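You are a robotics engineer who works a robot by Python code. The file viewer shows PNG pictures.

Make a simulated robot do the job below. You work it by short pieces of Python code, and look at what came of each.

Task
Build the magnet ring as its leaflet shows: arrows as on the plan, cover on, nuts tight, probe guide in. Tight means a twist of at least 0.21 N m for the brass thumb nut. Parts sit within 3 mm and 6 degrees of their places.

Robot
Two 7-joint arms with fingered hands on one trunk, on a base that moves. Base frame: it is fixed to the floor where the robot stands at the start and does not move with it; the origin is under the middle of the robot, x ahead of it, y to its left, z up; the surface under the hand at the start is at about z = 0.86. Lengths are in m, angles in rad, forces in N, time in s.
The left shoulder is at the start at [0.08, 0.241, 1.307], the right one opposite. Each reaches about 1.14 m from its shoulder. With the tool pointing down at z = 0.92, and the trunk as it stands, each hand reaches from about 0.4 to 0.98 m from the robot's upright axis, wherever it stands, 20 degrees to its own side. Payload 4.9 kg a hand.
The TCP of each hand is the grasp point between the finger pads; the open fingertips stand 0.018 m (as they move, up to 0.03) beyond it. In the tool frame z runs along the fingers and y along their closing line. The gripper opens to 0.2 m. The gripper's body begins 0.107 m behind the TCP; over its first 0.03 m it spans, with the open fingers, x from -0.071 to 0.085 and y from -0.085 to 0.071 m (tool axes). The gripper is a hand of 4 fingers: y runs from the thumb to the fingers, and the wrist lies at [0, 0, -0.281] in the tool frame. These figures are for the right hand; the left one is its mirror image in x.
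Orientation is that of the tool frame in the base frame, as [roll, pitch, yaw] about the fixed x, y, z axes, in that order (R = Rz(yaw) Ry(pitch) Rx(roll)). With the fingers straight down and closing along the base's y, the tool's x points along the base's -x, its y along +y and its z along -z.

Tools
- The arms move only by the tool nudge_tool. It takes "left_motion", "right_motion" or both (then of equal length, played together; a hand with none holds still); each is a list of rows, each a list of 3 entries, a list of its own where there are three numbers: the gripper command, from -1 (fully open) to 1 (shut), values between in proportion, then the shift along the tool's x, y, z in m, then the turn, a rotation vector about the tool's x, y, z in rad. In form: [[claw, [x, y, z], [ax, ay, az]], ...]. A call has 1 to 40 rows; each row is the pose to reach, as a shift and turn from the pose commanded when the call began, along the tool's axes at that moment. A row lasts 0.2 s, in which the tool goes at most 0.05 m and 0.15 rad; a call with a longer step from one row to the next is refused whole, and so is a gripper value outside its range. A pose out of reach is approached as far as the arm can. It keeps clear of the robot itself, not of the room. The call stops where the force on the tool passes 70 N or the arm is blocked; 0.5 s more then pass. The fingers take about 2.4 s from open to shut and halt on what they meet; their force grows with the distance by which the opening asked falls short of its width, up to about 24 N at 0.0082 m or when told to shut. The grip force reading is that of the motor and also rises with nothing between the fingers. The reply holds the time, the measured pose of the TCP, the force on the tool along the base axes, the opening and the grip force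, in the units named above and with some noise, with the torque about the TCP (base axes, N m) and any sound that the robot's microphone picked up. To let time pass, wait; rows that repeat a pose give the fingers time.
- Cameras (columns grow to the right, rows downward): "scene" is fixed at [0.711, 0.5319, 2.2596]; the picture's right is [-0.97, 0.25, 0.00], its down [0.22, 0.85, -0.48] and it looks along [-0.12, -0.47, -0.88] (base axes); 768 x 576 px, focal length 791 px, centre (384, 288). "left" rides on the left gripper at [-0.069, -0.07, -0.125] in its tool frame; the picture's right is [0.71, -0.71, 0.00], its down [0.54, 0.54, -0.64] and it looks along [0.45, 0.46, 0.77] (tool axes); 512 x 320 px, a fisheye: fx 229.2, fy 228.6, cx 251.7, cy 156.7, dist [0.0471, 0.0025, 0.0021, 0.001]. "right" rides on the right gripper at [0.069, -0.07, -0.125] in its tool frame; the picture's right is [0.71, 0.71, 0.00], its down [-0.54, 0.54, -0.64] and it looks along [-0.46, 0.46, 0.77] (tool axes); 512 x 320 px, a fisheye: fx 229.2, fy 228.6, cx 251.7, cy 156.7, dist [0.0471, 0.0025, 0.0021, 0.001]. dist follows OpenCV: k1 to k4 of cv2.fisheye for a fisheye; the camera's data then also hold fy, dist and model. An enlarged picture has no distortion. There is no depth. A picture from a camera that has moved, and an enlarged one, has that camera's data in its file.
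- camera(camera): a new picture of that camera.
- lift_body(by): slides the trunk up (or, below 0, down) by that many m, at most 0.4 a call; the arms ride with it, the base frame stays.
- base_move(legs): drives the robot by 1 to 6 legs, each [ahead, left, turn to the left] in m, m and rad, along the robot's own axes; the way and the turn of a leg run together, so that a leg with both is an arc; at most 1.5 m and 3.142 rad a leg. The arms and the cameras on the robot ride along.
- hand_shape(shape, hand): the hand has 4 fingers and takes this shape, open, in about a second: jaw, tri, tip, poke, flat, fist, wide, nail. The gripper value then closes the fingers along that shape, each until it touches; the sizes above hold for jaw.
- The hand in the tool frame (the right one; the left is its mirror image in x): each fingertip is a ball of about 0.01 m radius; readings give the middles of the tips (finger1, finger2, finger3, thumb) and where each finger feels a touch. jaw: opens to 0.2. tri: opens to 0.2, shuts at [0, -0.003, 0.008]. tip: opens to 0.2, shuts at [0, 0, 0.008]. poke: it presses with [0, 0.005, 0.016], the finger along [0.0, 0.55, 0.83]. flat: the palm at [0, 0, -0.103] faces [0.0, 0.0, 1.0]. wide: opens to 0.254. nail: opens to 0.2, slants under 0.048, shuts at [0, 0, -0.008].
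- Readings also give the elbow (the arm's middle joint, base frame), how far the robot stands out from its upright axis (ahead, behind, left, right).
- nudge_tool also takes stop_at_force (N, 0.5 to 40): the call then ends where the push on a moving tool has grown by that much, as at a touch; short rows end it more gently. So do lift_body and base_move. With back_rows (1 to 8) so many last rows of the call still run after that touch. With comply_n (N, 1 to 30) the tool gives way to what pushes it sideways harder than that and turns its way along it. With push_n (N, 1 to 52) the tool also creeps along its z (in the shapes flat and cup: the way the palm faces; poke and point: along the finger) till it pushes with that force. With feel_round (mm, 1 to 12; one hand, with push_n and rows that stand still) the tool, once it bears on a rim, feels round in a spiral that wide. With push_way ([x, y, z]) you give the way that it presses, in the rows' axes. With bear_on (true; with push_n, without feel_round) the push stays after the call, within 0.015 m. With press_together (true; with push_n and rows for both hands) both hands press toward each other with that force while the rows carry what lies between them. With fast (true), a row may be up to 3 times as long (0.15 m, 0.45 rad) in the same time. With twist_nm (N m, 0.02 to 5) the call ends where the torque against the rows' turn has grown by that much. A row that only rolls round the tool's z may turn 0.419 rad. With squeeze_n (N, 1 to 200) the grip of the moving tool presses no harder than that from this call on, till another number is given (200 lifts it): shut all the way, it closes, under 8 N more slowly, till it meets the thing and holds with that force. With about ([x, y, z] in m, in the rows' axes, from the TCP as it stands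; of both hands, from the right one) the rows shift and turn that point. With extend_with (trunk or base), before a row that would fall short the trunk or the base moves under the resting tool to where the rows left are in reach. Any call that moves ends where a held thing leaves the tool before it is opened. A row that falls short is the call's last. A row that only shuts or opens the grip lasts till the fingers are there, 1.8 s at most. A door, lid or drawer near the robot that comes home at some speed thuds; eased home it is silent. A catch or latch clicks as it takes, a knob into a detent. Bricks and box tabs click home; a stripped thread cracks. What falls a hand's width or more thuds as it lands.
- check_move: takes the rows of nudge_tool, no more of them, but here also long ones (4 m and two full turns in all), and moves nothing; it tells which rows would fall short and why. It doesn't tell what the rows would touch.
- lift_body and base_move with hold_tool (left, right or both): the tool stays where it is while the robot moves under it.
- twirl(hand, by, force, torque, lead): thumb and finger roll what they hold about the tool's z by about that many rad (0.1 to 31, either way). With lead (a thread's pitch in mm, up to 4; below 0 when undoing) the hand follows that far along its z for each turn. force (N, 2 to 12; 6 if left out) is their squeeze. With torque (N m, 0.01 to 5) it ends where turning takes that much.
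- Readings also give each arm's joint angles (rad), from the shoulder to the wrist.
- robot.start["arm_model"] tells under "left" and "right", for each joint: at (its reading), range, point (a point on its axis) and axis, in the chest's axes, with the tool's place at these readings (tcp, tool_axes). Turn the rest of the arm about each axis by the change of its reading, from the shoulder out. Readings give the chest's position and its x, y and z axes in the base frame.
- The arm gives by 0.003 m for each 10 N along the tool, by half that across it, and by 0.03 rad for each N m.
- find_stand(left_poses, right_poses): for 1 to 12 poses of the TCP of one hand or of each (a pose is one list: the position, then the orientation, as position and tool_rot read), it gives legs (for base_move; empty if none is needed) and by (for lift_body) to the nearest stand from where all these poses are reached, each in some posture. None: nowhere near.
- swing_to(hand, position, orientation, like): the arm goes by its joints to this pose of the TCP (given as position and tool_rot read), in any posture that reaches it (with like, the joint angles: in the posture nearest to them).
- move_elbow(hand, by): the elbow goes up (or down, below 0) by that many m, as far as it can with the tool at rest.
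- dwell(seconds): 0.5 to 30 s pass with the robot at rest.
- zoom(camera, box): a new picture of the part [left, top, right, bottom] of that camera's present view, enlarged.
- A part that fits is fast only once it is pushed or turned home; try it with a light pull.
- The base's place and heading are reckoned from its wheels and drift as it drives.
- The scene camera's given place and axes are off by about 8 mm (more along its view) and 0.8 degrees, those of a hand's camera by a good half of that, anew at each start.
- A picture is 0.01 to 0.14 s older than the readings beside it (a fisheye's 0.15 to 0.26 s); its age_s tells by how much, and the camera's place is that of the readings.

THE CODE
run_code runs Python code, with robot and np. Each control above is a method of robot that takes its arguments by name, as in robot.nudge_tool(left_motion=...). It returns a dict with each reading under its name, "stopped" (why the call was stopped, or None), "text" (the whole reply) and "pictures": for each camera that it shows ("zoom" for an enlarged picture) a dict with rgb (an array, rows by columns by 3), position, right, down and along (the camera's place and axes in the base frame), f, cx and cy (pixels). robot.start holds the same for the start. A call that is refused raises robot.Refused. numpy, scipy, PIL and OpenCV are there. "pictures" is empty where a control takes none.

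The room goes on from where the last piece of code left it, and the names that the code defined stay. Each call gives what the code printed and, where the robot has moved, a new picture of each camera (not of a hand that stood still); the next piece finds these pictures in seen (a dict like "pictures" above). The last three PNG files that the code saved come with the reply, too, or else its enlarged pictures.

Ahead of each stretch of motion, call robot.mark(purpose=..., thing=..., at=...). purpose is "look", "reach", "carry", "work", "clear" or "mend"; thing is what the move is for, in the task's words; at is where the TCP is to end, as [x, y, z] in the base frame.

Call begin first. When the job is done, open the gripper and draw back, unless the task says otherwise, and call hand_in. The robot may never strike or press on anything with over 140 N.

Request:
begin()

```text
The code runs in /workdir/runs/start0.
t: 0.0
left_position: [0.4934, 0.0681, 1.1219]
left_tool_rot: [3.141, -0.003, 3.14]
left_force: [-0.1, -0.2, -0.5]
left_moment: [0.04, -0.02, 0.0]
left_width: 0.1998
left_grip_force: 0.0
left_shape: jaw
left_fingertips: [[-0.1099, 0.0003, 0.0077], [0.0001, 0.1102, 0.0076], [0.11, 0.0007, 0.0077], [0.0001, -0.1101, 0.0085]]
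left_joint angles: [-1.354, 1.356, 1.178, 2.234, -1.635, -2.011, 0.719]
left_elbow: [0.2136, -0.1794, 1.2266]
right_position: [0.5682, -0.3693, 1.2096]
right_tool_rot: [-3.141, -0.001, -3.141]
right_force: [-0.2, 0.7, -0.2]
right_moment: [-0.04, -0.02, -0.01]
right_width: 0.1997
right_grip_force: 0.0
right_shape: jaw
right_fingertips: [[0.1085, -0.0001, 0.0092], [-0.0002, 0.1083, 0.0086], [-0.1082, -0.0004, 0.0083], [0.0, -0.1101, 0.0088]]
right_joint angles: [1.136, 1.536, -1.1, 2.007, 1.745, -2.011, -0.67]
right_elbow: [0.2998, -0.6325, 1.31]
trunk travel left (down, up): [-0.325, 0.515]
robot x, y, heading: [-0.0017, 0.0037, -0.002]
stands out: [0.689, 0.3, 0.33, 0.723]
chest position: [0.0046, -0.0032, 1.3078]
chest axes: [[1.0, 0.0, -0.0035], [0.0, 1.0, 0.003], [0.0035, -0.003, 1.0]]
at 0 s; pictures: scene, right, left
```

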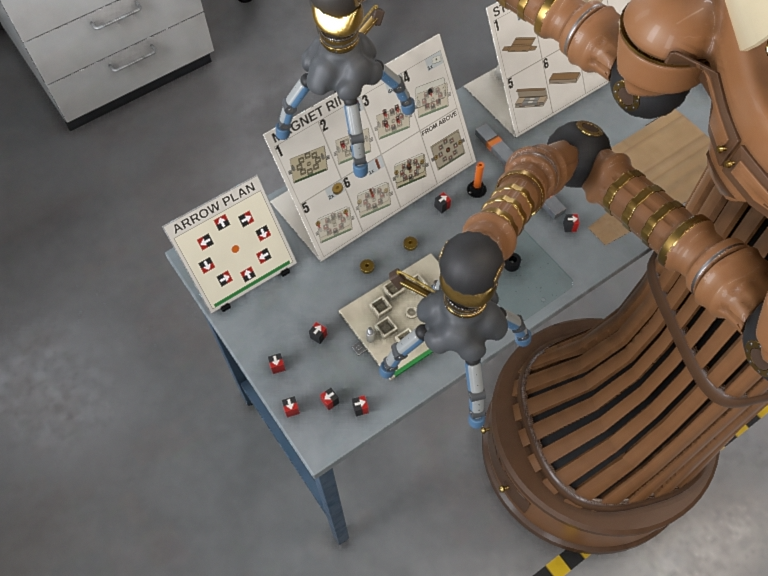

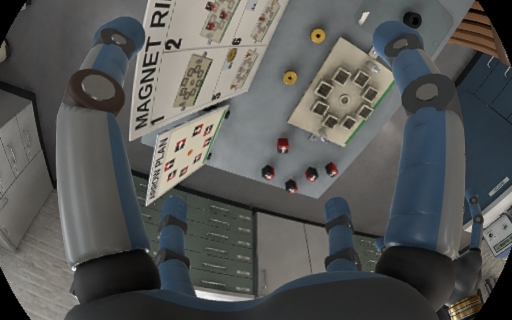

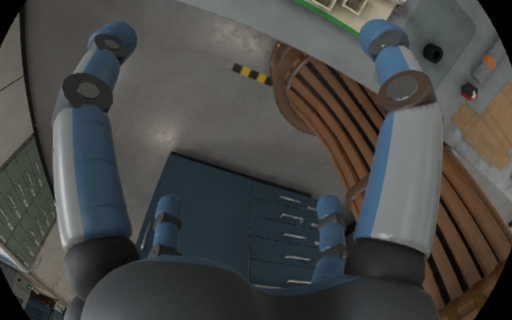

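```python
print(robot.start.keys())
for k,p in robot.start['pictures'].items():
    print(k,{a:(b if a!='rgb' else b.shape) for a,b in p.items()})
r=robot.zoom(camera='scene',box=[260,30,490,265])
r=robot.zoom(camera='scene',box=[160,170,305,320])
r=robot.zoom(camera='scene',box=[250,230,470,430])
```

```text
dict_keys(['stopped', 'text', 't', 'left_position', 'left_tool_rot', 'left_force', 'left_moment', 'left_width', 'left_grip_force', 'left_shape', 'left_fingertips', 'left_joint angles', 'left_elbow', 'right_position', 'right_tool_rot', 'right_force', 'right_moment', 'right_width', 'right_grip_force', 'right_shape', 'right_fingertips', 'right_joint angles', 'right_elbow', 'trunk travel left (down, up)', 'robot x, y, heading', 'stands out', 'chest position', 'chest axes', 'pictures', 'arm_model'])
scene {'position': array([0.711 , 0.5319, 2.2596]), 'right': array([-0.9692,  0.2462,  0.    ]), 'down': array([ 0.2155,  0.848 , -0.4842]), 'along': array([-0.1192, -0.4693, -0.875 ]), 'f': 791.3, 'cx': 384.0, 'cy': 288.0, 'age_s': 0.086, 'rgb': (576, 768, 3)}
right {'position': array([ 0.4986, -0.4383,  1.334 ]), 'right': array([-7.069e-01,  7.073e-01,  6.000e-04]), 'down': array([0.5422, 0.5413, 0.6427]), 'along': array([ 0.4543,  0.4547, -0.7661]), 'f': 229.2, 'cx': 251.7, 'cy': 156.7, 'fy': 228.6, 'dist': array([0.0471, 0.0025, 0.0021, 0.001 ]), 'model': 'fisheye', 'age_s': 0.181, 'rgb': (320, 512, 3)}
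left {'position': array([ 5.635e-01, -2.000e-04,  1.248e+00]), 'right': array([-0.7079, -0.7064,  0.0008]), 'down': array([-0.5398,  0.5417,  0.6443]), 'along': array([-0.4555,  0.4557, -0.7648]), 'f': 229.2, 'cx': 251.7, 'cy': 156.7, 'fy': 228.6, 'dist': array([0.0471, 0.0025, 0.0021, 0.001 ]), 'model': 'fisheye', 'age_s': 0.209, 'rgb': (320, 512, 3)}
at 0 s; pictures: 002_zoom.png, 003_zoom.png, 004_zoom.png
```

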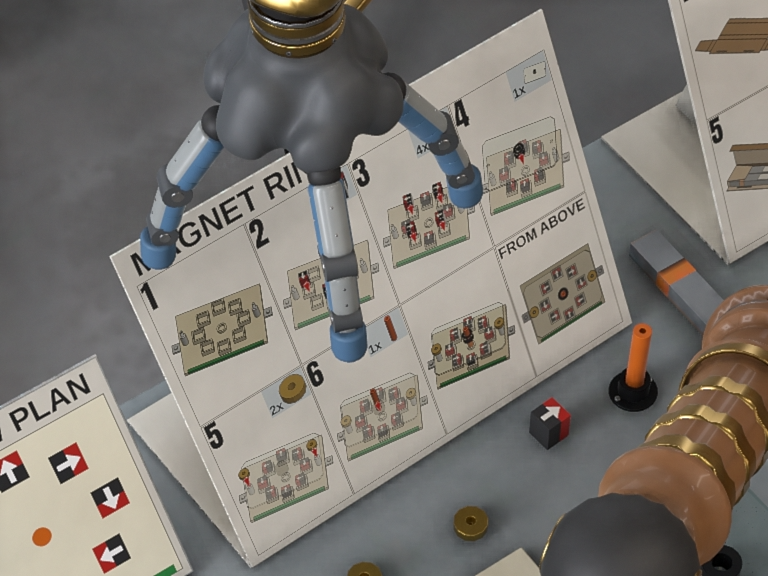

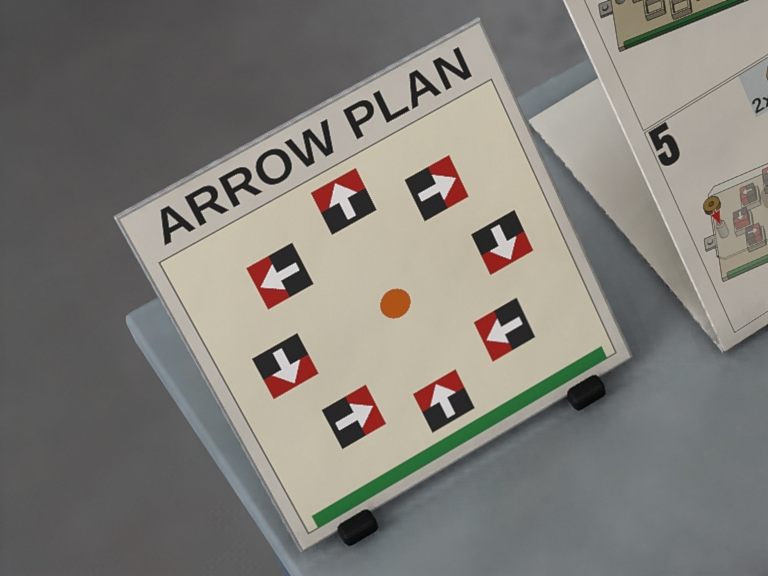

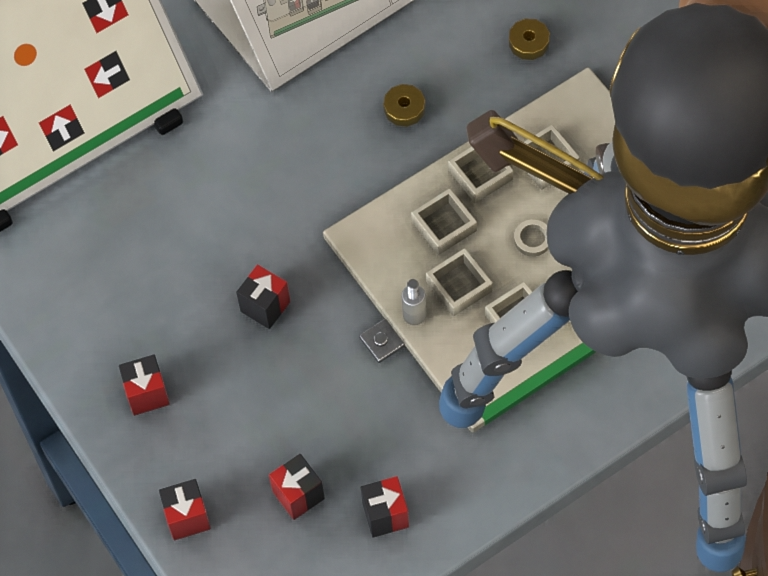

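```python
r=robot.zoom(camera='scene',box=[275,100,385,200])
r=robot.zoom(camera='scene',box=[360,45,470,145])
r=robot.zoom(camera='scene',box=[300,160,410,255])
```

```text
at 0 s; pictures: 005_zoom.png, 006_zoom.png, 007_zoom.png
```

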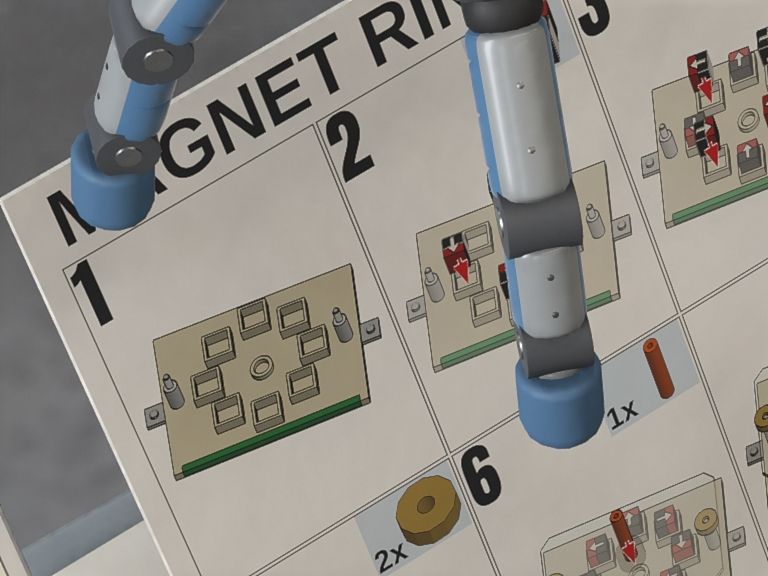

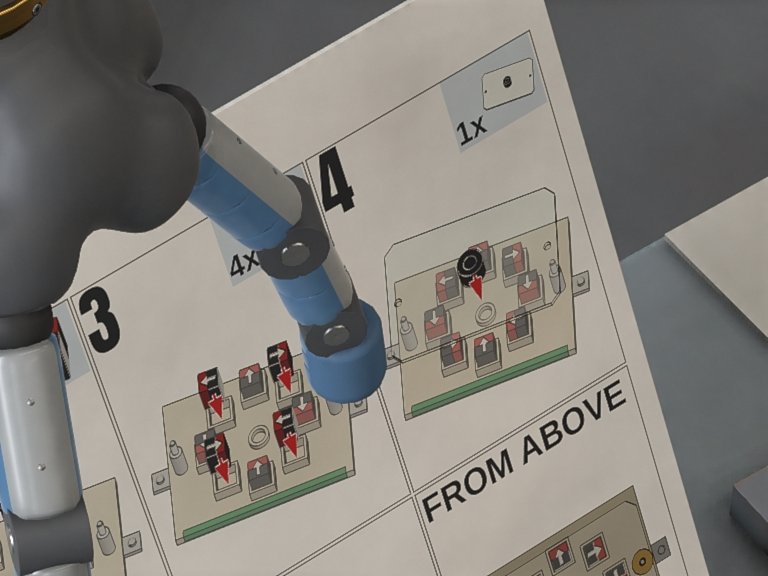

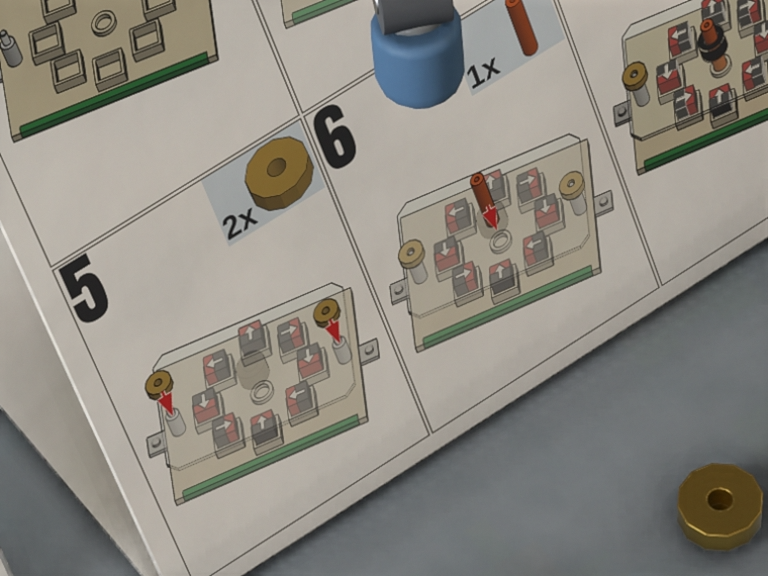

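```python
r=robot.zoom(camera='scene',box=[380,115,480,200])
r=robot.zoom(camera='scene',box=[420,110,640,320])
r=robot.zoom(camera='right',box=[140,0,300,130])
```

```text
at 0 s; pictures: 008_zoom.png, 009_zoom.png, 010_zoom.png
```

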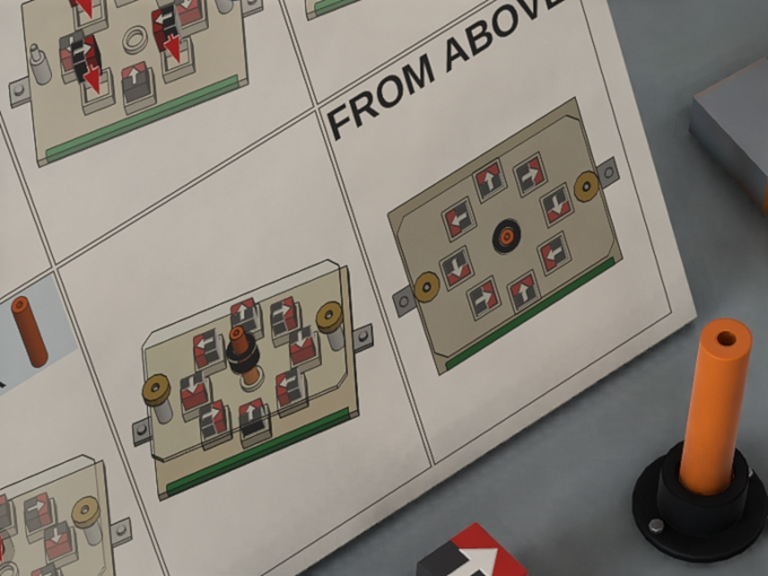

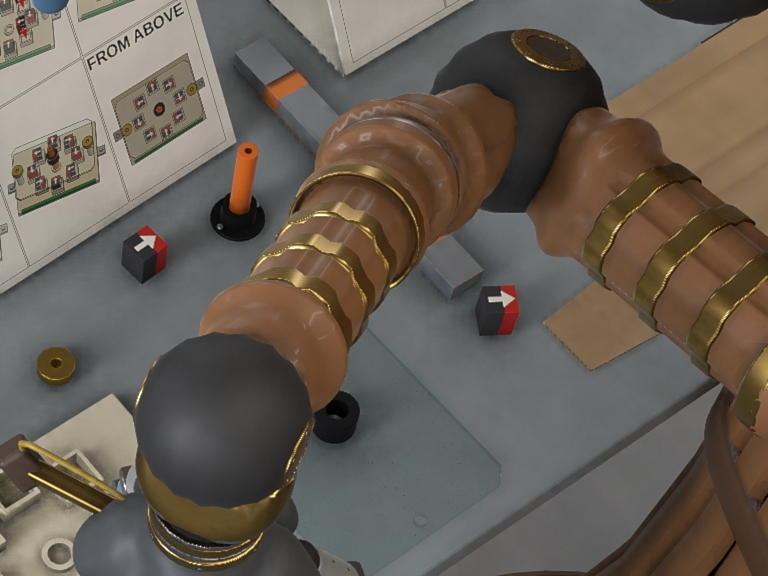

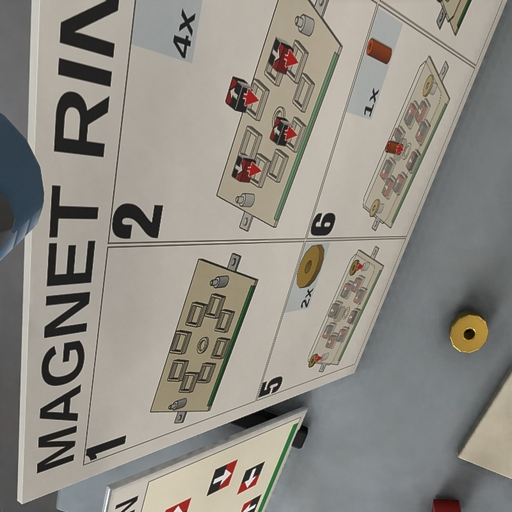

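```python
import cv2
from PIL import Image, ImageDraw
from scipy.spatial.transform import Rotation as Rot
np.set_printoptions(precision=4,suppress=True)
def proj(p,P):
    P=np.atleast_2d(np.asarray(P,float))-p['position']
    x=P@p['right'];y=P@p['down'];z=P@p['along']
    if p.get('model')=='fisheye':
        r=np.hypot(x,y)+1e-12;th=np.arctan2(r,z);k=p['dist']
        td=th*(1+k[0]*th**2+k[1]*th**4+k[2]*th**6+k[3]*th**8)
        return np.stack([p['cx']+p['f']*td*x/r,p['cy']+p['fy']*td*y/r],-1)
    return np.stack([p['cx']+p['f']*x/z,p['cy']+p['f']*y/z],-1)
def ray(p,u,v):
    if p.get('model')=='fisheye':
        a=(u-p['cx'])/p['f'];b=(v-p['cy'])/p['fy'];td=np.hypot(a,b);k=p['dist'];th=td
        for i in range(20): th=td/(1+k[0]*th**2+k[1]*th**4+k[2]*th**6+k[3]*th**8)
        d=np.sin(th)*(a*p['right']+b*p['down'])/max(td,1e-9)+np.cos(th)*p['along']
    else:
        d=(u-p['cx'])/p['f']*p['right']+(v-p['cy'])/p['f']*p['down']+p['along']
    return d/np.linalg.norm(d)
def hit(p,u,v,z):
    d=ray(p,u,v);return p['position']+d*(z-p['position'][2])/d[2]
def tri(obs):
    A=np.zeros((3,3));b=np.zeros(3)
    for p,u,v in obs:
        d=ray(p,u,v);M=np.eye(3)-np.outer(d,d);A+=M;b+=M@p['position']
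    X=np.linalg.solve(A,b)
    return X,[float(np.linalg.norm(np.cross(X-p['position'],ray(p,u,v)))) for p,u,v in obs]
def ortho(p,x0,x1,y0,y1,z,res=0.001,grid=0.05,fn=None):
    # picture: up=+x, left=+y
    xs=np.arange(x1,x0,-res);ys=np.arange(y1,y0,-res)
    X,Y=np.meshgrid(xs,ys,indexing='ij')
    uv=proj(p,np.stack([X.ravel(),Y.ravel(),np.full(X.size,z)],-1)).astype(np.float32)
    im=cv2.remap(p['rgb'],uv[:,0].reshape(X.shape),uv[:,1].reshape(X.shape),cv2.INTER_CUBIC)
    im=np.ascontiguousarray(im)
    if grid:
        ov=im.copy()
        for x in np.arange(np.ceil(x0/grid)*grid,x1,grid):
            r=int(round((x1-x)/res));cv2.line(ov,(0,r),(im.shape[1],r),(255,255,0),1);cv2.putText(im,'%.2f'%x,(0,r-2),0,0.4,(255,255,0),1);cv2.putText(ov,'%.2f'%x,(0,r-2),0,0.4,(255,255,0),1)
        for y in np.arange(np.ceil(y0/grid)*grid,y1,grid):
            c=int(round((y1-y)/res));cv2.line(ov,(c,0),(c,im.shape[0]),(255,255,0),1);cv2.putText(im,'%.2f'%y,(c+2,12),0,0.4,(255,255,0),1);cv2.putText(ov,'%.2f'%y,(c+2,12),0,0.4,(255,255,0),1)
        im=cv2.addWeighted(im,0.7,ov,0.3,0)
    if fn: Image.fromarray(im).save(fn)
    return im
S0=robot.start['pictures']
ortho(S0['scene'],0.1,1.0,-0.75,0.25,0.86,fn='o1.png')
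ortho(S0['right'],0.1,1.0,-0.75,0.25,0.86,fn='o2.png')
ortho(S0['left'],0.1,1.0,-0.75,0.25,0.86,fn='o3.png')
print(robot.start['arm_model'])
```

```text
{'left': {'at': [-1.35472, 1.35595, 1.17827, 2.23455, -1.63625, -2.01062, 0.7196], 'range': [[-1.8675, 1.8675], [-1.15192, 2.16421], [-2.56563, 2.56563], [0.03491, 2.56563], [-2.86234, 2.86234], [-2.00713, 2.00713], [-3.00197, 3.00197]], 'point': [[0.075, 0.2452, 0.11], [0.0754, 0.2449, -0.0003], [0.1036, 0.1168, -0.0284], [0.2074, -0.1772, -0.0784], [0.3162, -0.1151, -0.0194], [0.4829, 0.0765, 0.1001], [0.4833, 0.0761, 0.0301]], 'axis': [[-0.0035, 0.003, 1.0], [-0.9767, -0.2144, -0.0028], [-0.2102, 0.9549, 0.2096], [-0.3347, -0.2717, 0.9023], [-0.594, -0.6825, -0.4258], [0.7518, -0.6593, 0.0079], [-0.006, 0.0052, 1.0]], 'slides': [False, False, False, False, False, False, False], 'tcp': [0.4846, 0.075, -0.1806], 'tool_axes': [[-1.0, 0.0003, -0.006], [0.0004, 1.0, -0.0052], [0.006, -0.0052, -1.0]]}, 'right': {'at': [1.13656, 1.53641, -1.09973, 2.00695, 1.74498, -2.01097, -0.67073], 'range': [[-1.8675, 1.8675], [-1.15192, 2.16421], [-2.56563, 2.56563], [0.03491, 2.56563], [-2.86234, 2.86234], [-2.00713, 2.00713], [-3.00197, 3.00197]], 'point': [[0.075, -0.2366, 0.1114], [0.0754, -0.237, 0.0011], [0.1318, -0.3586, -0.0029], [0.2971, -0.6275, 0.0065], [0.401, -0.5612, 0.0695], [0.5581, -0.3616, 0.189], [0.5585, -0.362, 0.119]], 'axis': [[0.0035, -0.003, -1.0], [-0.9072, -0.4207, -0.0019], [0.4205, -0.9068, -0.0302], [-0.402, -0.2161, 0.8898], [0.5596, 0.7112, 0.4256], [0.7834, -0.6214, 0.0083], [0.0062, -0.0056, -1.0]], 'slides': [False, False, False, False, False, False, False], 'tcp': [0.5598, -0.3632, -0.0917], 'tool_axes': [[-1.0, -0.0002, -0.0062], [-0.0002, 1.0, -0.0056], [0.0062, -0.0056, -1.0]]}}
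at 0 s; pictures: o1.png, o2.png, o3.png
```

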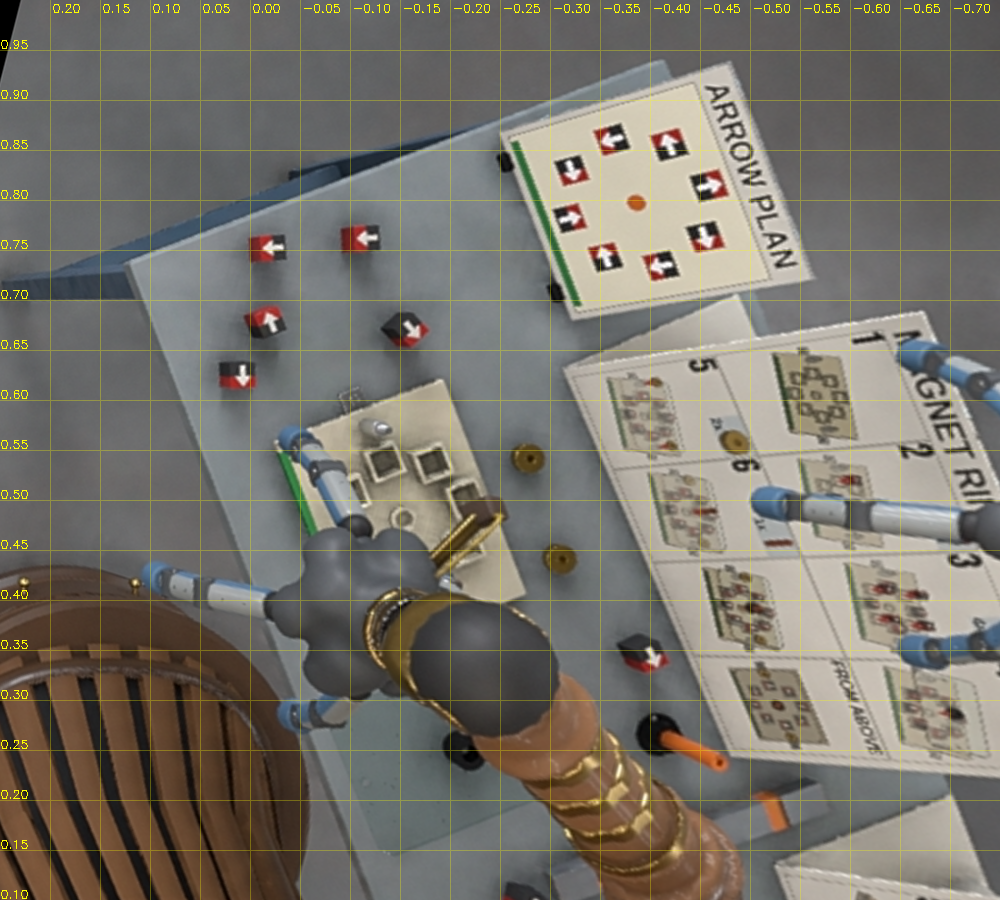

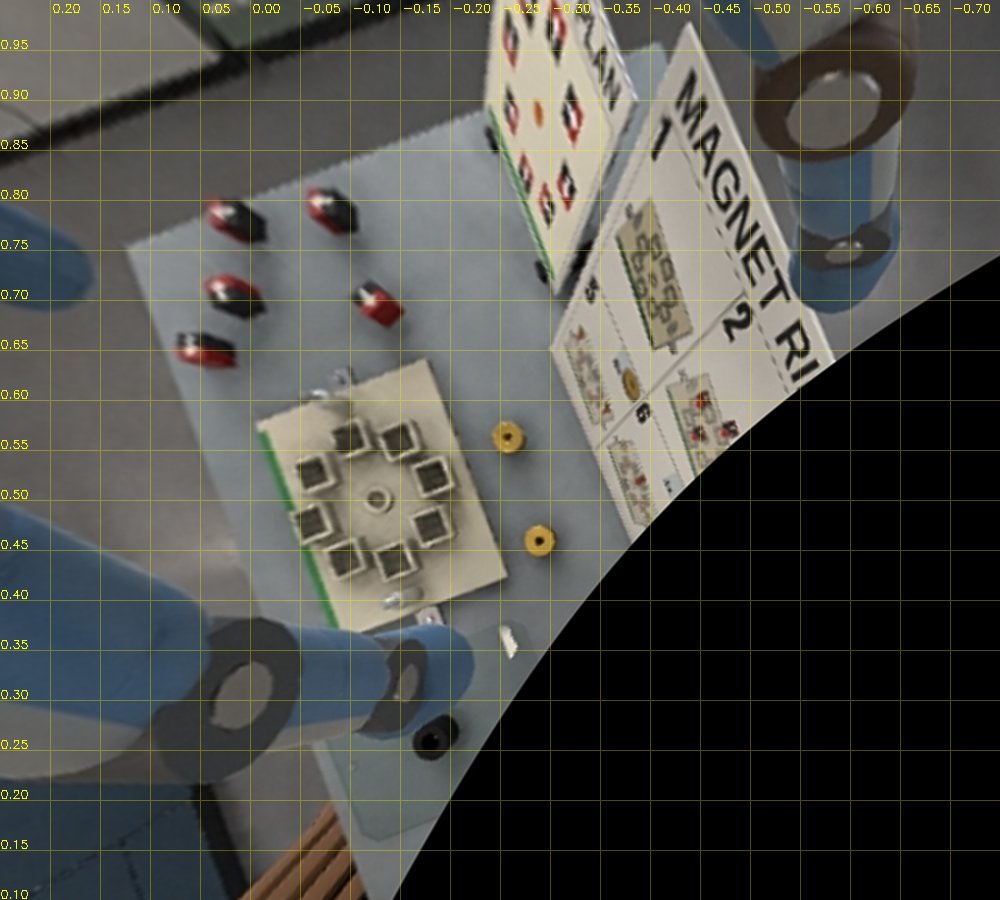

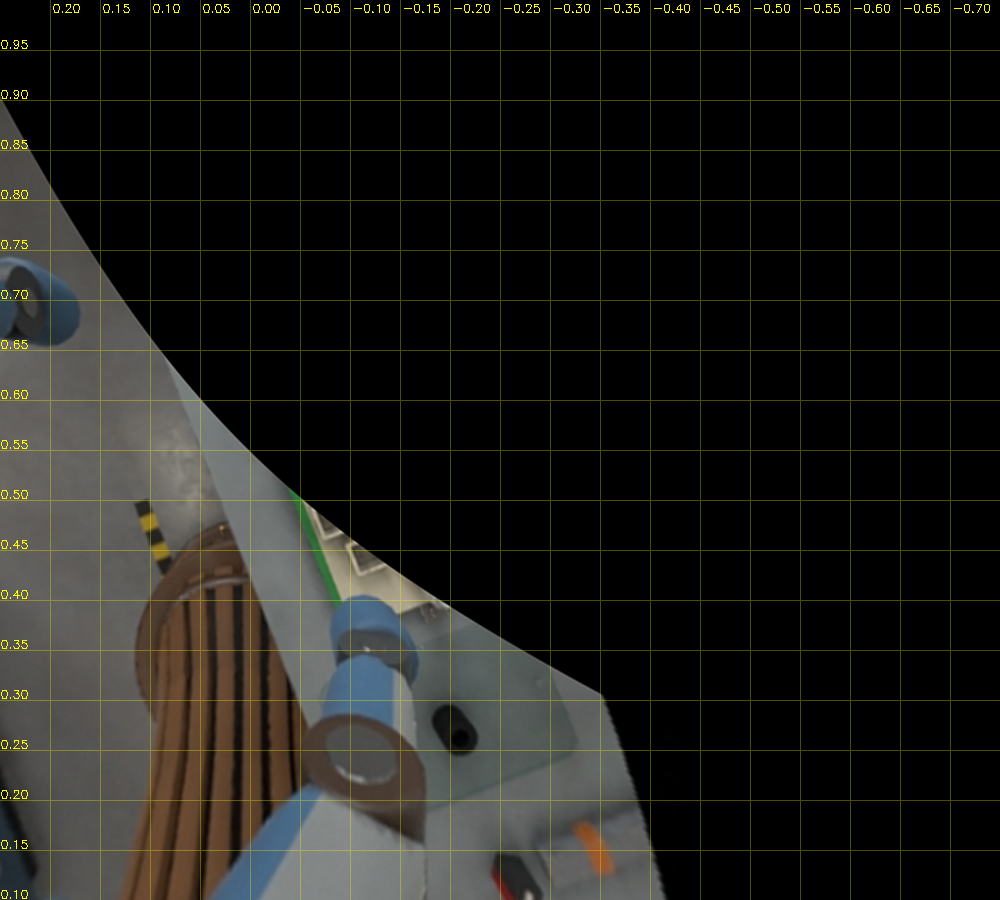

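```python
ortho(S0['scene'],-1.0,1.6,-1.0,1.6,0.0,res=0.003,grid=0.25,fn='o1.png')
ortho(S0['left'],-1.0,1.6,-1.0,1.6,0.0,res=0.003,grid=0.25,fn='o2.png')
sc=S0['scene'];rc=S0['right'];lc=S0['left']
print('leaflet top-left',tri([(sc,263,132),(rc,130,140)]))
print('leaflet bottom-left',tri([(sc,320,260),(rc,248,93)]))
print('nut1',tri([(sc,366,265),(rc,290,77)]))
print('nut2',tri([(sc,410,242),(rc,318,35)]))
print('table corner',tri([(sc,316,475),(rc,316,198)]))
print('plan top-left',tri([(sc,163,225),(rc,146,206)]))
for u,v in [(170,152),(310,194),(140,250)]: print(hit(lc,u,v,0))
print('leg',hit(sc,343,545,0),hit(sc,250,405,0))
```

```text
leaflet top-left (array([ 0.6921, -0.4372,  1.1401]), [0.0009204961286965359, 0.000920496128696409])
leaflet bottom-left (array([ 0.639 , -0.3009,  0.8886]), [0.0059872385883818794, 0.005987238588381871])
nut1 (array([ 0.5521, -0.2664,  0.8868]), [0.006279517040430518, 0.006279517040430636])
nut2 (array([ 0.4532, -0.2963,  0.8862]), [0.007438735338896448, 0.007438735338896342])
table corner (array([0.7428, 0.1184, 0.8632]), [0.011343121415473816, 0.011343121415473773])
plan top-left (array([ 0.9047, -0.3369,  1.0633]), [0.002581853599734455, 0.002581853599734346])
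[0.2718 1.1303 0.    ]
[-0.8256  0.6877  0.    ]
[-0.2756  2.9255  0.    ]
leg [0.7132 0.0796 0.    ] [ 0.8943 -0.3886  0.    ]
at 0 s; pictures: o1.png, o2.png
```

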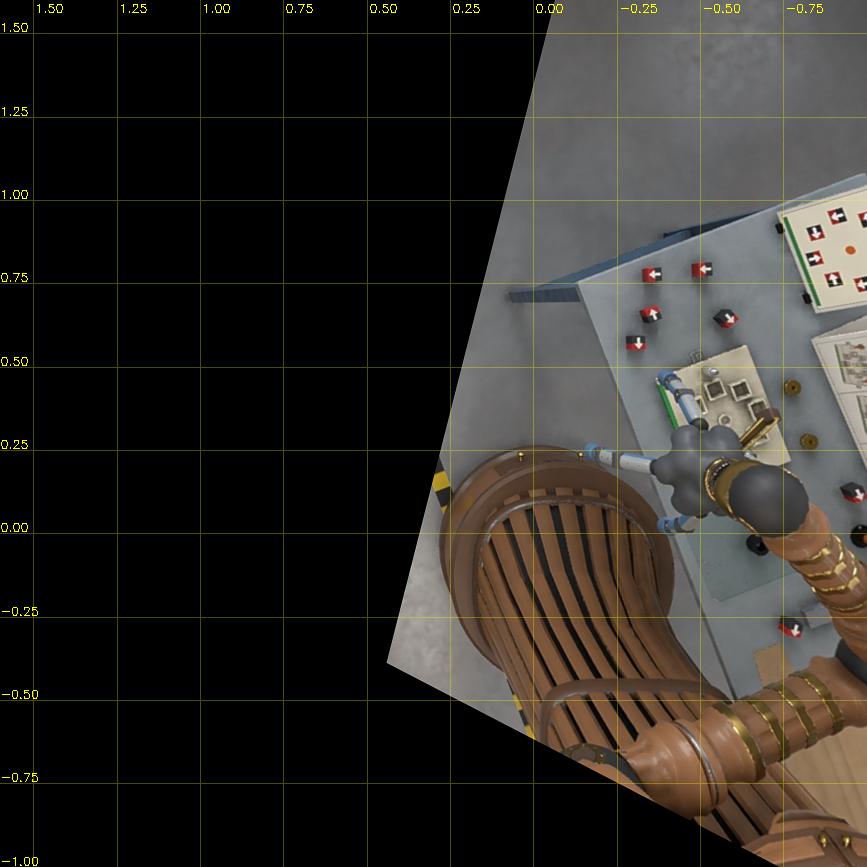

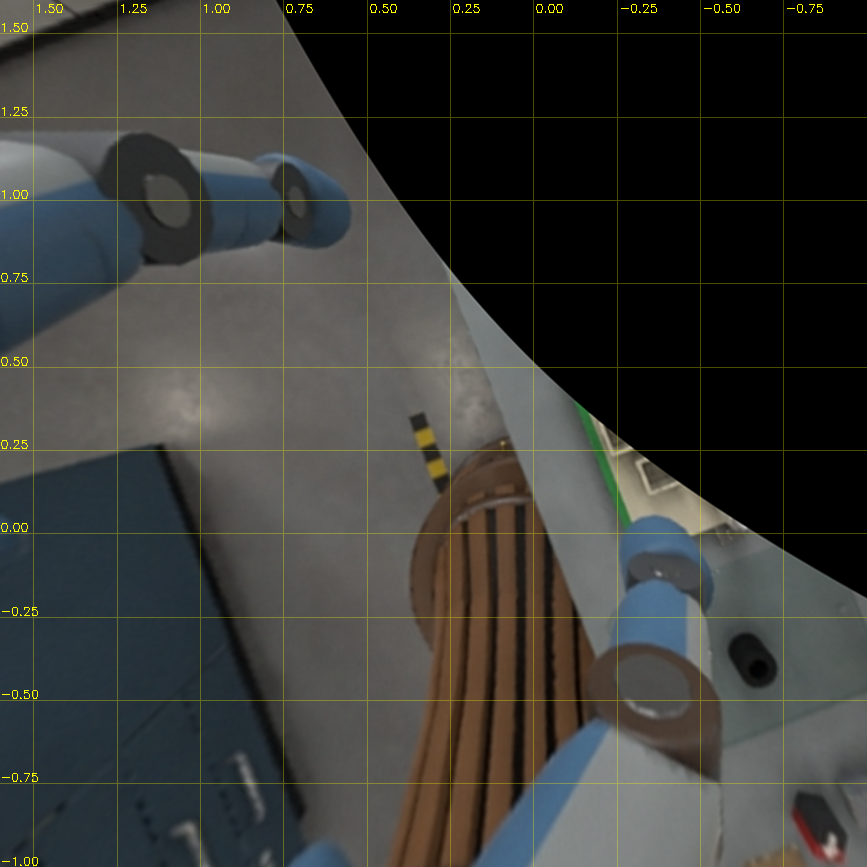

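```python
from scipy.optimize import least_squares
AM=robot.start['arm_model']
def fk(h,q):
    m=AM[h];R=np.eye(3);t=np.zeros(3);pts=[]
    for i in range(7):
        a=np.array(m['axis'][i]);a=a/np.linalg.norm(a);p=np.array(m['point'][i])
        pts.append(R@p+t)
        Ri=Rot.from_rotvec(a*(q[i]-m['at'][i])).as_matrix()
        t=t+R@(p-Ri@p);R=R@Ri
    return R@np.array(m['tcp'])+t,R@np.array(m['tool_axes']).T,pts
def Rdown(yaw):  # yaw=0: tool y along +Y, x along -X
    return Rot.from_euler('z',yaw).as_matrix()@np.diag([-1.,1,-1])
def ik(h,p,R,q0,w=0.01):
    rg=np.array(AM[h]['range'])
    def f(q):
        a,B,_=fk(h,q);return np.r_[(a-p)*10,Rot.from_matrix(B@R.T).as_rotvec()*3,w*(q-q0)]
    s=least_squares(f,np.clip(q0,rg[:,0]+.02,rg[:,1]-.02),bounds=(rg[:,0]+.01,rg[:,1]-.01))
    a,B,pts=fk(h,s.x);return s.x,np.linalg.norm(a-p),pts[3]
ee=np.array([0.938,0.347]);nn=np.array([-0.347,0.938])
items={'plate':(0.49,-0.14),'A':(0.76,-0.01),'B':(0.77,-0.105),'D':(0.635,0.02),'F':(0.355,-0.385),'G':(0.1,-0.26),'cover':(0.26,-0.2),'probe':(0.275,-0.4),'nut':(0.552,-0.266)}
qr=np.array(AM['right']['at'])
for e0,n0,lift in [(0.45,0.27,0.0),(0.45,0.25,0.15),(0.48,0.25,0.2)]:
    print(e0,n0,lift)
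    for k,v in items.items():
        v=np.array(v);loc=np.array([n0-v@nn,v@ee-e0])
        for z in (0.89,1.0):
            q,err,el=ik('right',np.r_[loc,z-1.308-lift],Rdown(0),np.array([0.5,1.0,-0.8,1.6,1.0,-1.5,-0.3]))
            print(' ',k,loc.round(2),z,q.round(2),round(err,4),(el+[0,0,1.308+lift]).round(2))
```

```text
0.45 0.27 0.0
  plate [ 0.57 -0.04] 0.89 [ 0.56  0.91 -1.38  1.95  0.99 -1.94 -0.36] 0.0 [ 0.4  -0.39  1.04]
  plate [ 0.57 -0.04] 1.0 [ 0.51  1.11 -1.28  2.    1.24 -2.   -0.22] 0.0 [ 0.45 -0.4   1.12]
  A [0.54 0.26] 0.89 [-0.16  1.01 -1.18  1.46  0.95 -1.83 -0.14] 0.0 [ 0.45 -0.14  1.09]
  A [0.54 0.26] 1.0 [-0.18  1.14 -1.11  1.51  1.08 -1.96 -0.08] 0.0 [ 0.48 -0.13  1.14]
  B [0.64 0.24] 0.89 [-0.15  1.07 -1.14  1.25  0.96 -1.77 -0.34] 0.0 [ 0.47 -0.14  1.11]
  B [0.64 0.24] 1.0 [-0.16  1.2  -1.08  1.31  1.06 -1.9  -0.29] 0.0 [ 0.49 -0.13  1.17]
  D [0.47 0.15] 0.89 [ 0.11  0.88 -1.31  1.89  0.94 -1.97 -0.02] 0.0 [ 0.43 -0.24  1.03]
  D [0.47 0.15] 1.0 [ 0.08  1.11 -1.26  1.94  1.22 -2.    0.13] 0.0 [ 0.48 -0.23  1.12]
  F [ 0.75 -0.25] 0.89 [ 0.69  1.03 -1.23  1.47  0.99 -1.81 -0.96] 0.0 [ 0.4  -0.46  1.09]
  F [ 0.75 -0.25] 1.0 [ 0.66  1.15 -1.12  1.52  1.09 -1.96 -0.9 ] 0.0 [ 0.43 -0.46  1.14]
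  G [ 0.55 -0.45] 0.89 [ 1.41  1.03 -1.52  2.    1.09 -1.83 -1.06] 0.0 [ 0.18 -0.61  1.08]
  G [ 0.55 -0.45] 1.0 [ 1.34  1.11 -1.31  2.05  1.26 -2.   -0.99] 0.0 [ 0.21 -0.62  1.12]
  cover [ 0.55 -0.28] 0.89 [ 1.15  0.99 -1.56  2.12  1.08 -1.87 -0.68] 0.0 [ 0.27 -0.56  1.07]
  cover [ 0.55 -0.28] 1.0 [ 1.07  1.11 -1.35  2.17  1.29 -2.   -0.58] 0.0 [ 0.31 -0.57  1.12]
  probe [ 0.74 -0.33] 0.89 [ 0.83  1.03 -1.24  1.5   1.   -1.81 -1.06] 0.0 [ 0.37 -0.5   1.09]
  probe [ 0.74 -0.33] 1.0 [ 0.8   1.14 -1.13  1.55  1.1  -1.96 -1.01] 0.0 [ 0.39 -0.51  1.14]
  nut [ 0.71 -0.02] 0.89 [ 0.36  1.01 -1.22  1.51  0.97 -1.83 -0.61] 0.0 [ 0.45 -0.34  1.09]
  nut [ 0.71 -0.02] 1.0 [ 0.33  1.14 -1.12  1.56  1.1  -1.97 -0.54] 0.0 [ 0.48 -0.34  1.14]
0.45 0.25 0.15
  plate [ 0.55 -0.04] 0.89 [ 0.67  0.79 -1.64  1.83  0.8  -1.7  -0.44] 0.0 [ 0.35 -0.4   1.14]
  plate [ 0.55 -0.04] 1.0 [ 0.61  0.86 -1.48  1.97  0.93 -1.89 -0.36] 0.0 [ 0.38 -0.4   1.17]
  A [0.52 0.26] 0.89 [-0.18  0.84 -1.25  1.33  0.8  -1.64 -0.21] 0.0 [ 0.41 -0.14  1.17]
  A [0.52 0.26] 1.0 [-0.16  0.95 -1.21  1.48  0.9  -1.8  -0.13] 0.0 [ 0.44 -0.14  1.21]
  B [0.62 0.24] 0.89 [-0.18  0.92 -1.2   1.12  0.84 -1.56 -0.4 ] 0.0 [ 0.43 -0.13  1.2 ]
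  B [0.62 0.24] 1.0 [-0.14  1.01 -1.17  1.28  0.92 -1.74 -0.32] 0.0 [ 0.46 -0.14  1.24]
  D [0.45 0.15] 0.89 [ 0.18  0.69 -1.48  1.76  0.71 -1.77 -0.14] 0.0 [ 0.37 -0.25  1.12]
  D [0.45 0.15] 1.0 [ 0.13  0.81 -1.37  1.89  0.87 -1.93 -0.03] 0.0 [ 0.41 -0.24  1.16]
  F [ 0.73 -0.25] 0.89 [ 0.73  0.88 -1.36  1.37  0.86 -1.61 -1.02] 0.0 [ 0.37 -0.44  1.18]
  F [ 0.73 -0.25] 1.0 [ 0.74  0.98 -1.29  1.51  0.95 -1.77 -0.95] 0.0 [ 0.38 -0.46  1.22]
  G [ 0.53 -0.45] 0.89 [ 1.47  1.06 -1.86  1.87  1.   -1.48 -1.06] 0.0 [ 0.15 -0.62  1.23]
  G [ 0.53 -0.45] 1.0 [ 1.48  1.06 -1.65  2.01  1.08 -1.72 -1.05] 0.0 [ 0.15 -0.62  1.24]
  cover [ 0.53 -0.28] 0.89 [ 1.22  1.01 -1.91  1.99  0.93 -1.53 -0.68] 0.0 [ 0.24 -0.57  1.21]
  cover [ 0.53 -0.28] 1.0 [ 1.21  1.02 -1.69  2.14  1.04 -1.76 -0.66] 0.0 [ 0.25 -0.58  1.22]
  probe [ 0.72 -0.33] 0.89 [ 0.87  0.89 -1.39  1.39  0.87 -1.6  -1.12] 0.0 [ 0.33 -0.48  1.18]
  probe [ 0.72 -0.33] 1.0 [ 0.88  0.98 -1.31  1.54  0.96 -1.77 -1.05] 0.0 [ 0.35 -0.5   1.22]
  nut [ 0.69 -0.02] 0.89 [ 0.38  0.85 -1.33  1.4   0.82 -1.63 -0.67] 0.0 [ 0.41 -0.33  1.17]
  nut [ 0.69 -0.02] 1.0 [ 0.39  0.95 -1.27  1.54  0.93 -1.8  -0.6 ] 0.0 [ 0.43 -0.34  1.21]
0.48 0.25 0.2
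  plate [ 0.55 -0.07] 0.89 [ 0.75  0.78 -1.74  1.77  0.77 -1.6  -0.49] 0.0 [ 0.33 -0.42  1.19]
  plate [ 0.55 -0.07] 1.0 [ 0.72  0.85 -1.59  1.94  0.88 -1.8  -0.42] 0.0 [ 0.35 -0.43  1.21]
  A [0.52 0.23] 0.89 [-0.11  0.77 -1.3   1.32  0.74 -1.58 -0.26] 0.0 [ 0.39 -0.16  1.2 ]
  A [0.52 0.23] 1.0 [-0.08  0.87 -1.27  1.5   0.84 -1.75 -0.17] 0.0 [ 0.42 -0.17  1.23]
  B [0.62 0.21] 0.89 [-0.13  0.86 -1.22  1.1   0.8  -1.5  -0.44] 0.0 [ 0.42 -0.15  1.23]
  B [0.62 0.21] 1.0 [-0.08  0.94 -1.21  1.3   0.87 -1.69 -0.35] 0.0 [ 0.44 -0.17  1.26]
  D [0.45 0.12] 0.89 [ 0.3   0.65 -1.58  1.73  0.66 -1.69 -0.2 ] 0.0 [ 0.35 -0.28  1.15]
  D [0.45 0.12] 1.0 [ 0.25  0.75 -1.47  1.9   0.79 -1.87 -0.1 ] 0.0 [ 0.38 -0.28  1.19]
  F [ 0.73 -0.28] 0.89 [ 0.74  0.84 -1.37  1.27  0.83 -1.52 -1.1 ] 0.0 [ 0.35 -0.44  1.22]
  F [ 0.73 -0.28] 1.0 [ 0.78  0.94 -1.33  1.45  0.91 -1.7  -1.02] 0.0 [ 0.36 -0.47  1.25]
  G [ 0.53 -0.48] 0.89 [ 1.48  1.03 -1.91  1.75  0.97 -1.39 -1.15] 0.0 [ 0.15 -0.61  1.27]
  G [ 0.53 -0.48] 1.0 [ 1.51  1.06 -1.73  1.92  1.04 -1.61 -1.13] 0.0 [ 0.14 -0.62  1.29]
  cover [ 0.53 -0.31] 0.89 [ 1.25  1.01 -1.98  1.9   0.91 -1.42 -0.76] 0.0 [ 0.23 -0.58  1.26]
  cover [ 0.53 -0.31] 1.0 [ 1.27  1.04 -1.81  2.07  1.   -1.64 -0.73] 0.0 [ 0.23 -0.59  1.28]
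  probe [ 0.72 -0.36] 0.89 [ 0.88  0.85 -1.39  1.28  0.84 -1.51 -1.21] 0.0 [ 0.33 -0.48  1.22]
  probe [ 0.72 -0.36] 1.0 [ 0.92  0.95 -1.35  1.46  0.92 -1.69 -1.14] 0.0 [ 0.33 -0.5   1.26]
  nut [ 0.69 -0.05] 0.89 [ 0.43  0.8  -1.36  1.34  0.78 -1.56 -0.74] 0.0 [ 0.39 -0.34  1.21]
  nut [ 0.69 -0.05] 1.0 [ 0.46  0.9  -1.32  1.52  0.88 -1.73 -0.66] 0.0 [ 0.41 -0.36  1.24]
at 0 s; pictures: none, as the robot has not moved
```

```python
def show(r,h='right'):
    print('t',r['t'],'stopped',r['stopped'])
    for k in ('position','tool_rot','force','moment','width','grip_force','fingertips','joint angles'):
        print(' ',k,r.get(h+'_'+k))
robot.mark(purpose='reach',thing='magnet cubes (stand facing the table)',at=[0.19,-0.26,1.36])
r=robot.lift_body(by=0.15)
print(r['stopped'])
r=robot.base_move(legs=[[0.052,0.561,-1.217]])
print(r['text'])
last=r
```

```text
None
t: 6.4
left_position: [0.5669, -0.0473, 1.2723]
left_tool_rot: [3.141, -0.002, 1.92]
left_force: [0.9, -0.3, -0.4]
left_moment: [-0.01, 0.03, -0.01]
left_width: 0.1998
left_grip_force: 0.0
left_shape: jaw
left_fingertips: [[-0.1099, 0.0003, 0.0077], [0.0001, 0.1102, 0.0076], [0.11, 0.0007, 0.0077], [0.0001, -0.1101, 0.0085]]
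left_joint angles: [-1.354, 1.356, 1.175, 2.234, -1.641, -2.012, 0.717]
left_elbow: [0.2381, 0.1314, 1.3748]
right_position: [0.181, -0.2709, 1.3597]
right_tool_rot: [3.141, -0.001, 1.921]
right_force: [-0.1, -0.5, 0.2]
right_moment: [-0.01, 0.03, 0.03]
right_width: 0.1997
right_grip_force: 0.0
right_shape: jaw
right_fingertips: [[0.1085, -0.0001, 0.0092], [-0.0002, 0.1083, 0.0086], [-0.1082, -0.0004, 0.0083], [0.0, -0.1101, 0.0088]]
right_joint angles: [1.136, 1.538, -1.098, 2.007, 1.749, -2.012, -0.668]
right_elbow: [-0.1574, -0.1106, 1.4602]
trunk travel left (down, up): [-0.474, 0.366]
robot x, y, heading: [0.3319, 0.3891, -1.222]
stands out: [0.689, 0.3, 0.33, 0.723]
chest position: [0.3323, 0.3841, 1.4556]
chest axes: [[0.3434, -0.9392, -0.0036], [0.9392, 0.3434, 0.0026], [-0.0012, -0.0043, 1.0]]
cut short: leg 1
at 6 s; pictures: scene, right, left
```

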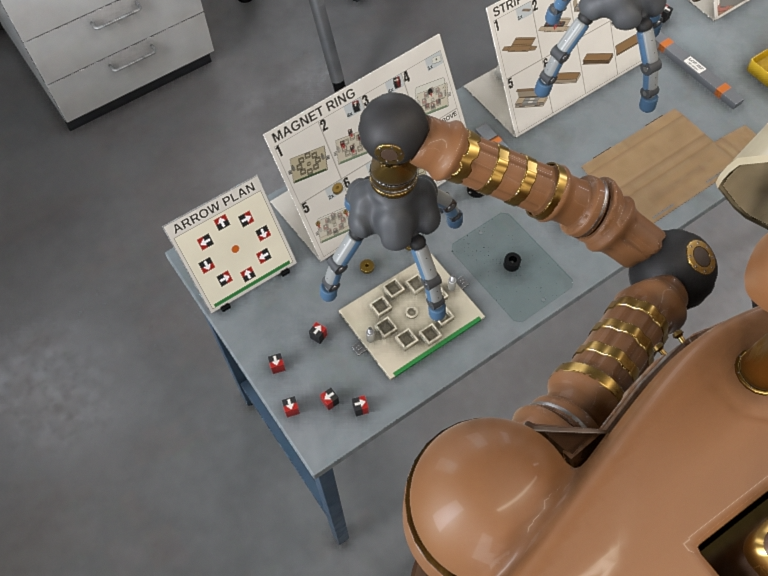

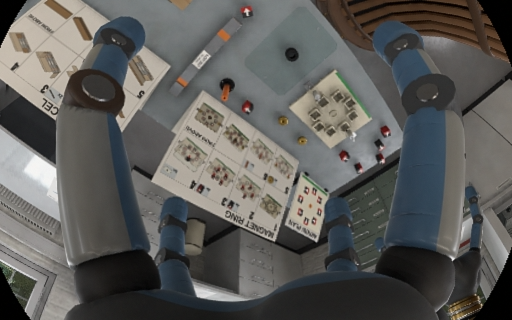

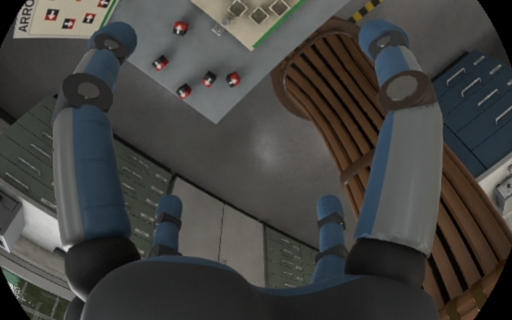

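```python
print(last['stopped'])
S1=dict(seen)
r=robot.zoom(camera='right',box=[150,0,310,160]);Z_r1=r['pictures']['zoom']
r=robot.zoom(camera='right',box=[270,40,410,180]);Z_r2=r['pictures']['zoom']
r=robot.zoom(camera='scene',box=[330,245,500,385]);Z_s1=r['pictures']['zoom']
```

```text
None
at 6 s; pictures: 014_zoom.png, 015_zoom.png, 016_zoom.png
```

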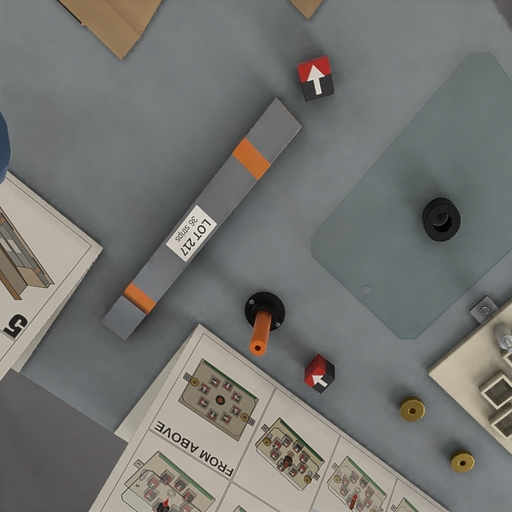

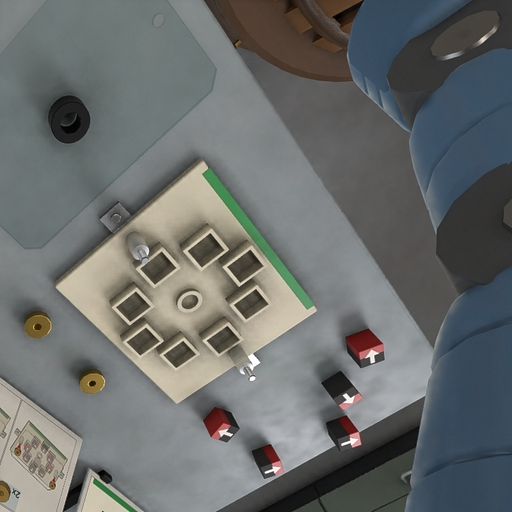

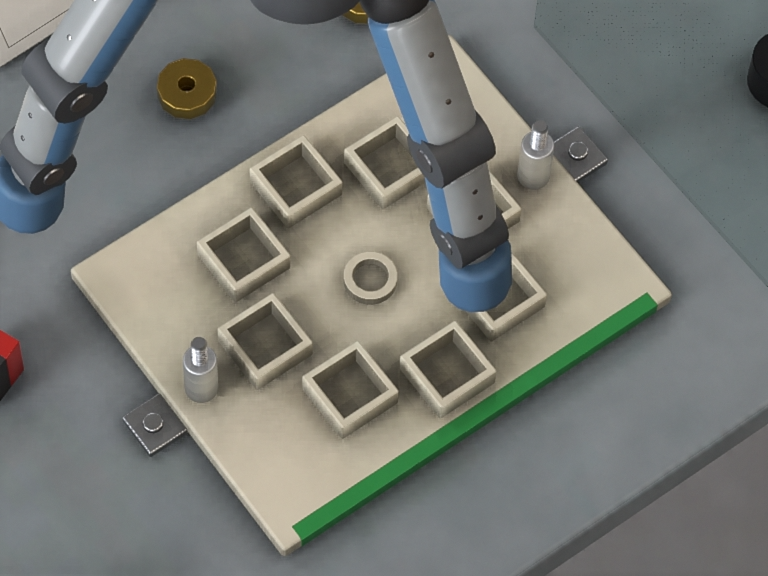

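```python
r=robot.zoom(camera='scene',box=[540,0,768,200])
r=robot.zoom(camera='right',box=[0,0,200,170])
r=robot.zoom(camera='right',box=[130,100,360,290])
```

```text
at 6 s; pictures: 017_zoom.png, 018_zoom.png, 019_zoom.png
```

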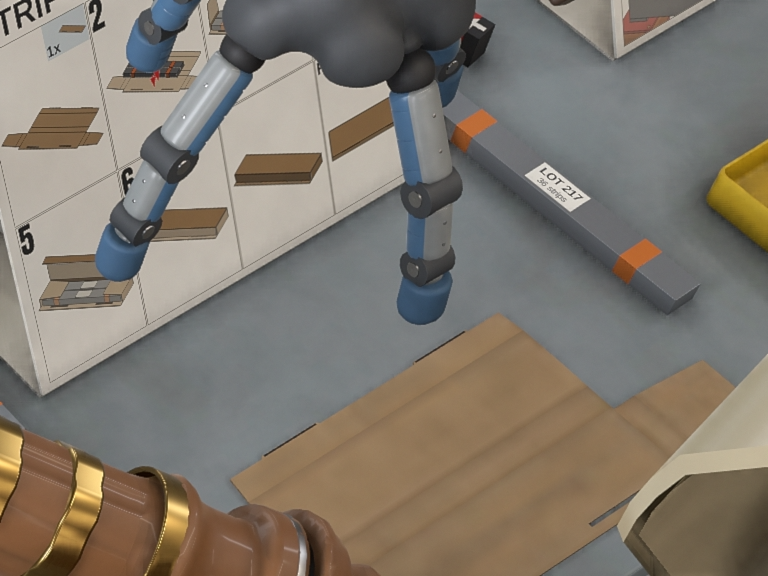

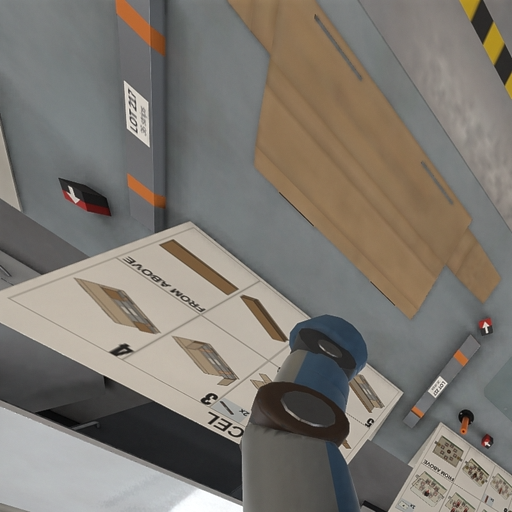

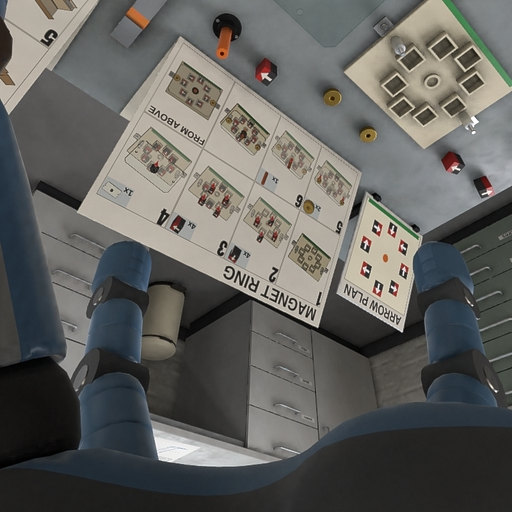

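```python
sc=S1['scene'];rc=S1['right']
print(hit(sc,666,8,0.89),hit(rc,21,14,0.89),tri([(sc,666,8),(rc,21,14)]))
print(robot.find_stand(right_poses=[[-0.27,-0.8,0.89,np.pi,0,1.92]]))
r=robot.zoom(camera='scene',box=[620,0,720,70])
r=robot.zoom(camera='right',box=[0,0,60,60])
r=robot.zoom(camera='right',box=[195,145,265,225])
```

```text
[-0.3417 -0.7948  0.89  ] [-0.2661 -0.8311  0.89  ] (array([ 0.0351, -0.3219,  1.3849]), [0.004789221551889584, 0.004789221551889683])
{'stopped': None, 'text': 'legs: [[0.375, -0.3, 0.0]]\nby: 0.0', 'legs': [[0.375, -0.3, 0.0]], 'by': 0.0, 'pictures': {}}
at 6 s; pictures: scene, 021_zoom.png, 022_zoom.png, 023_zoom.png
```

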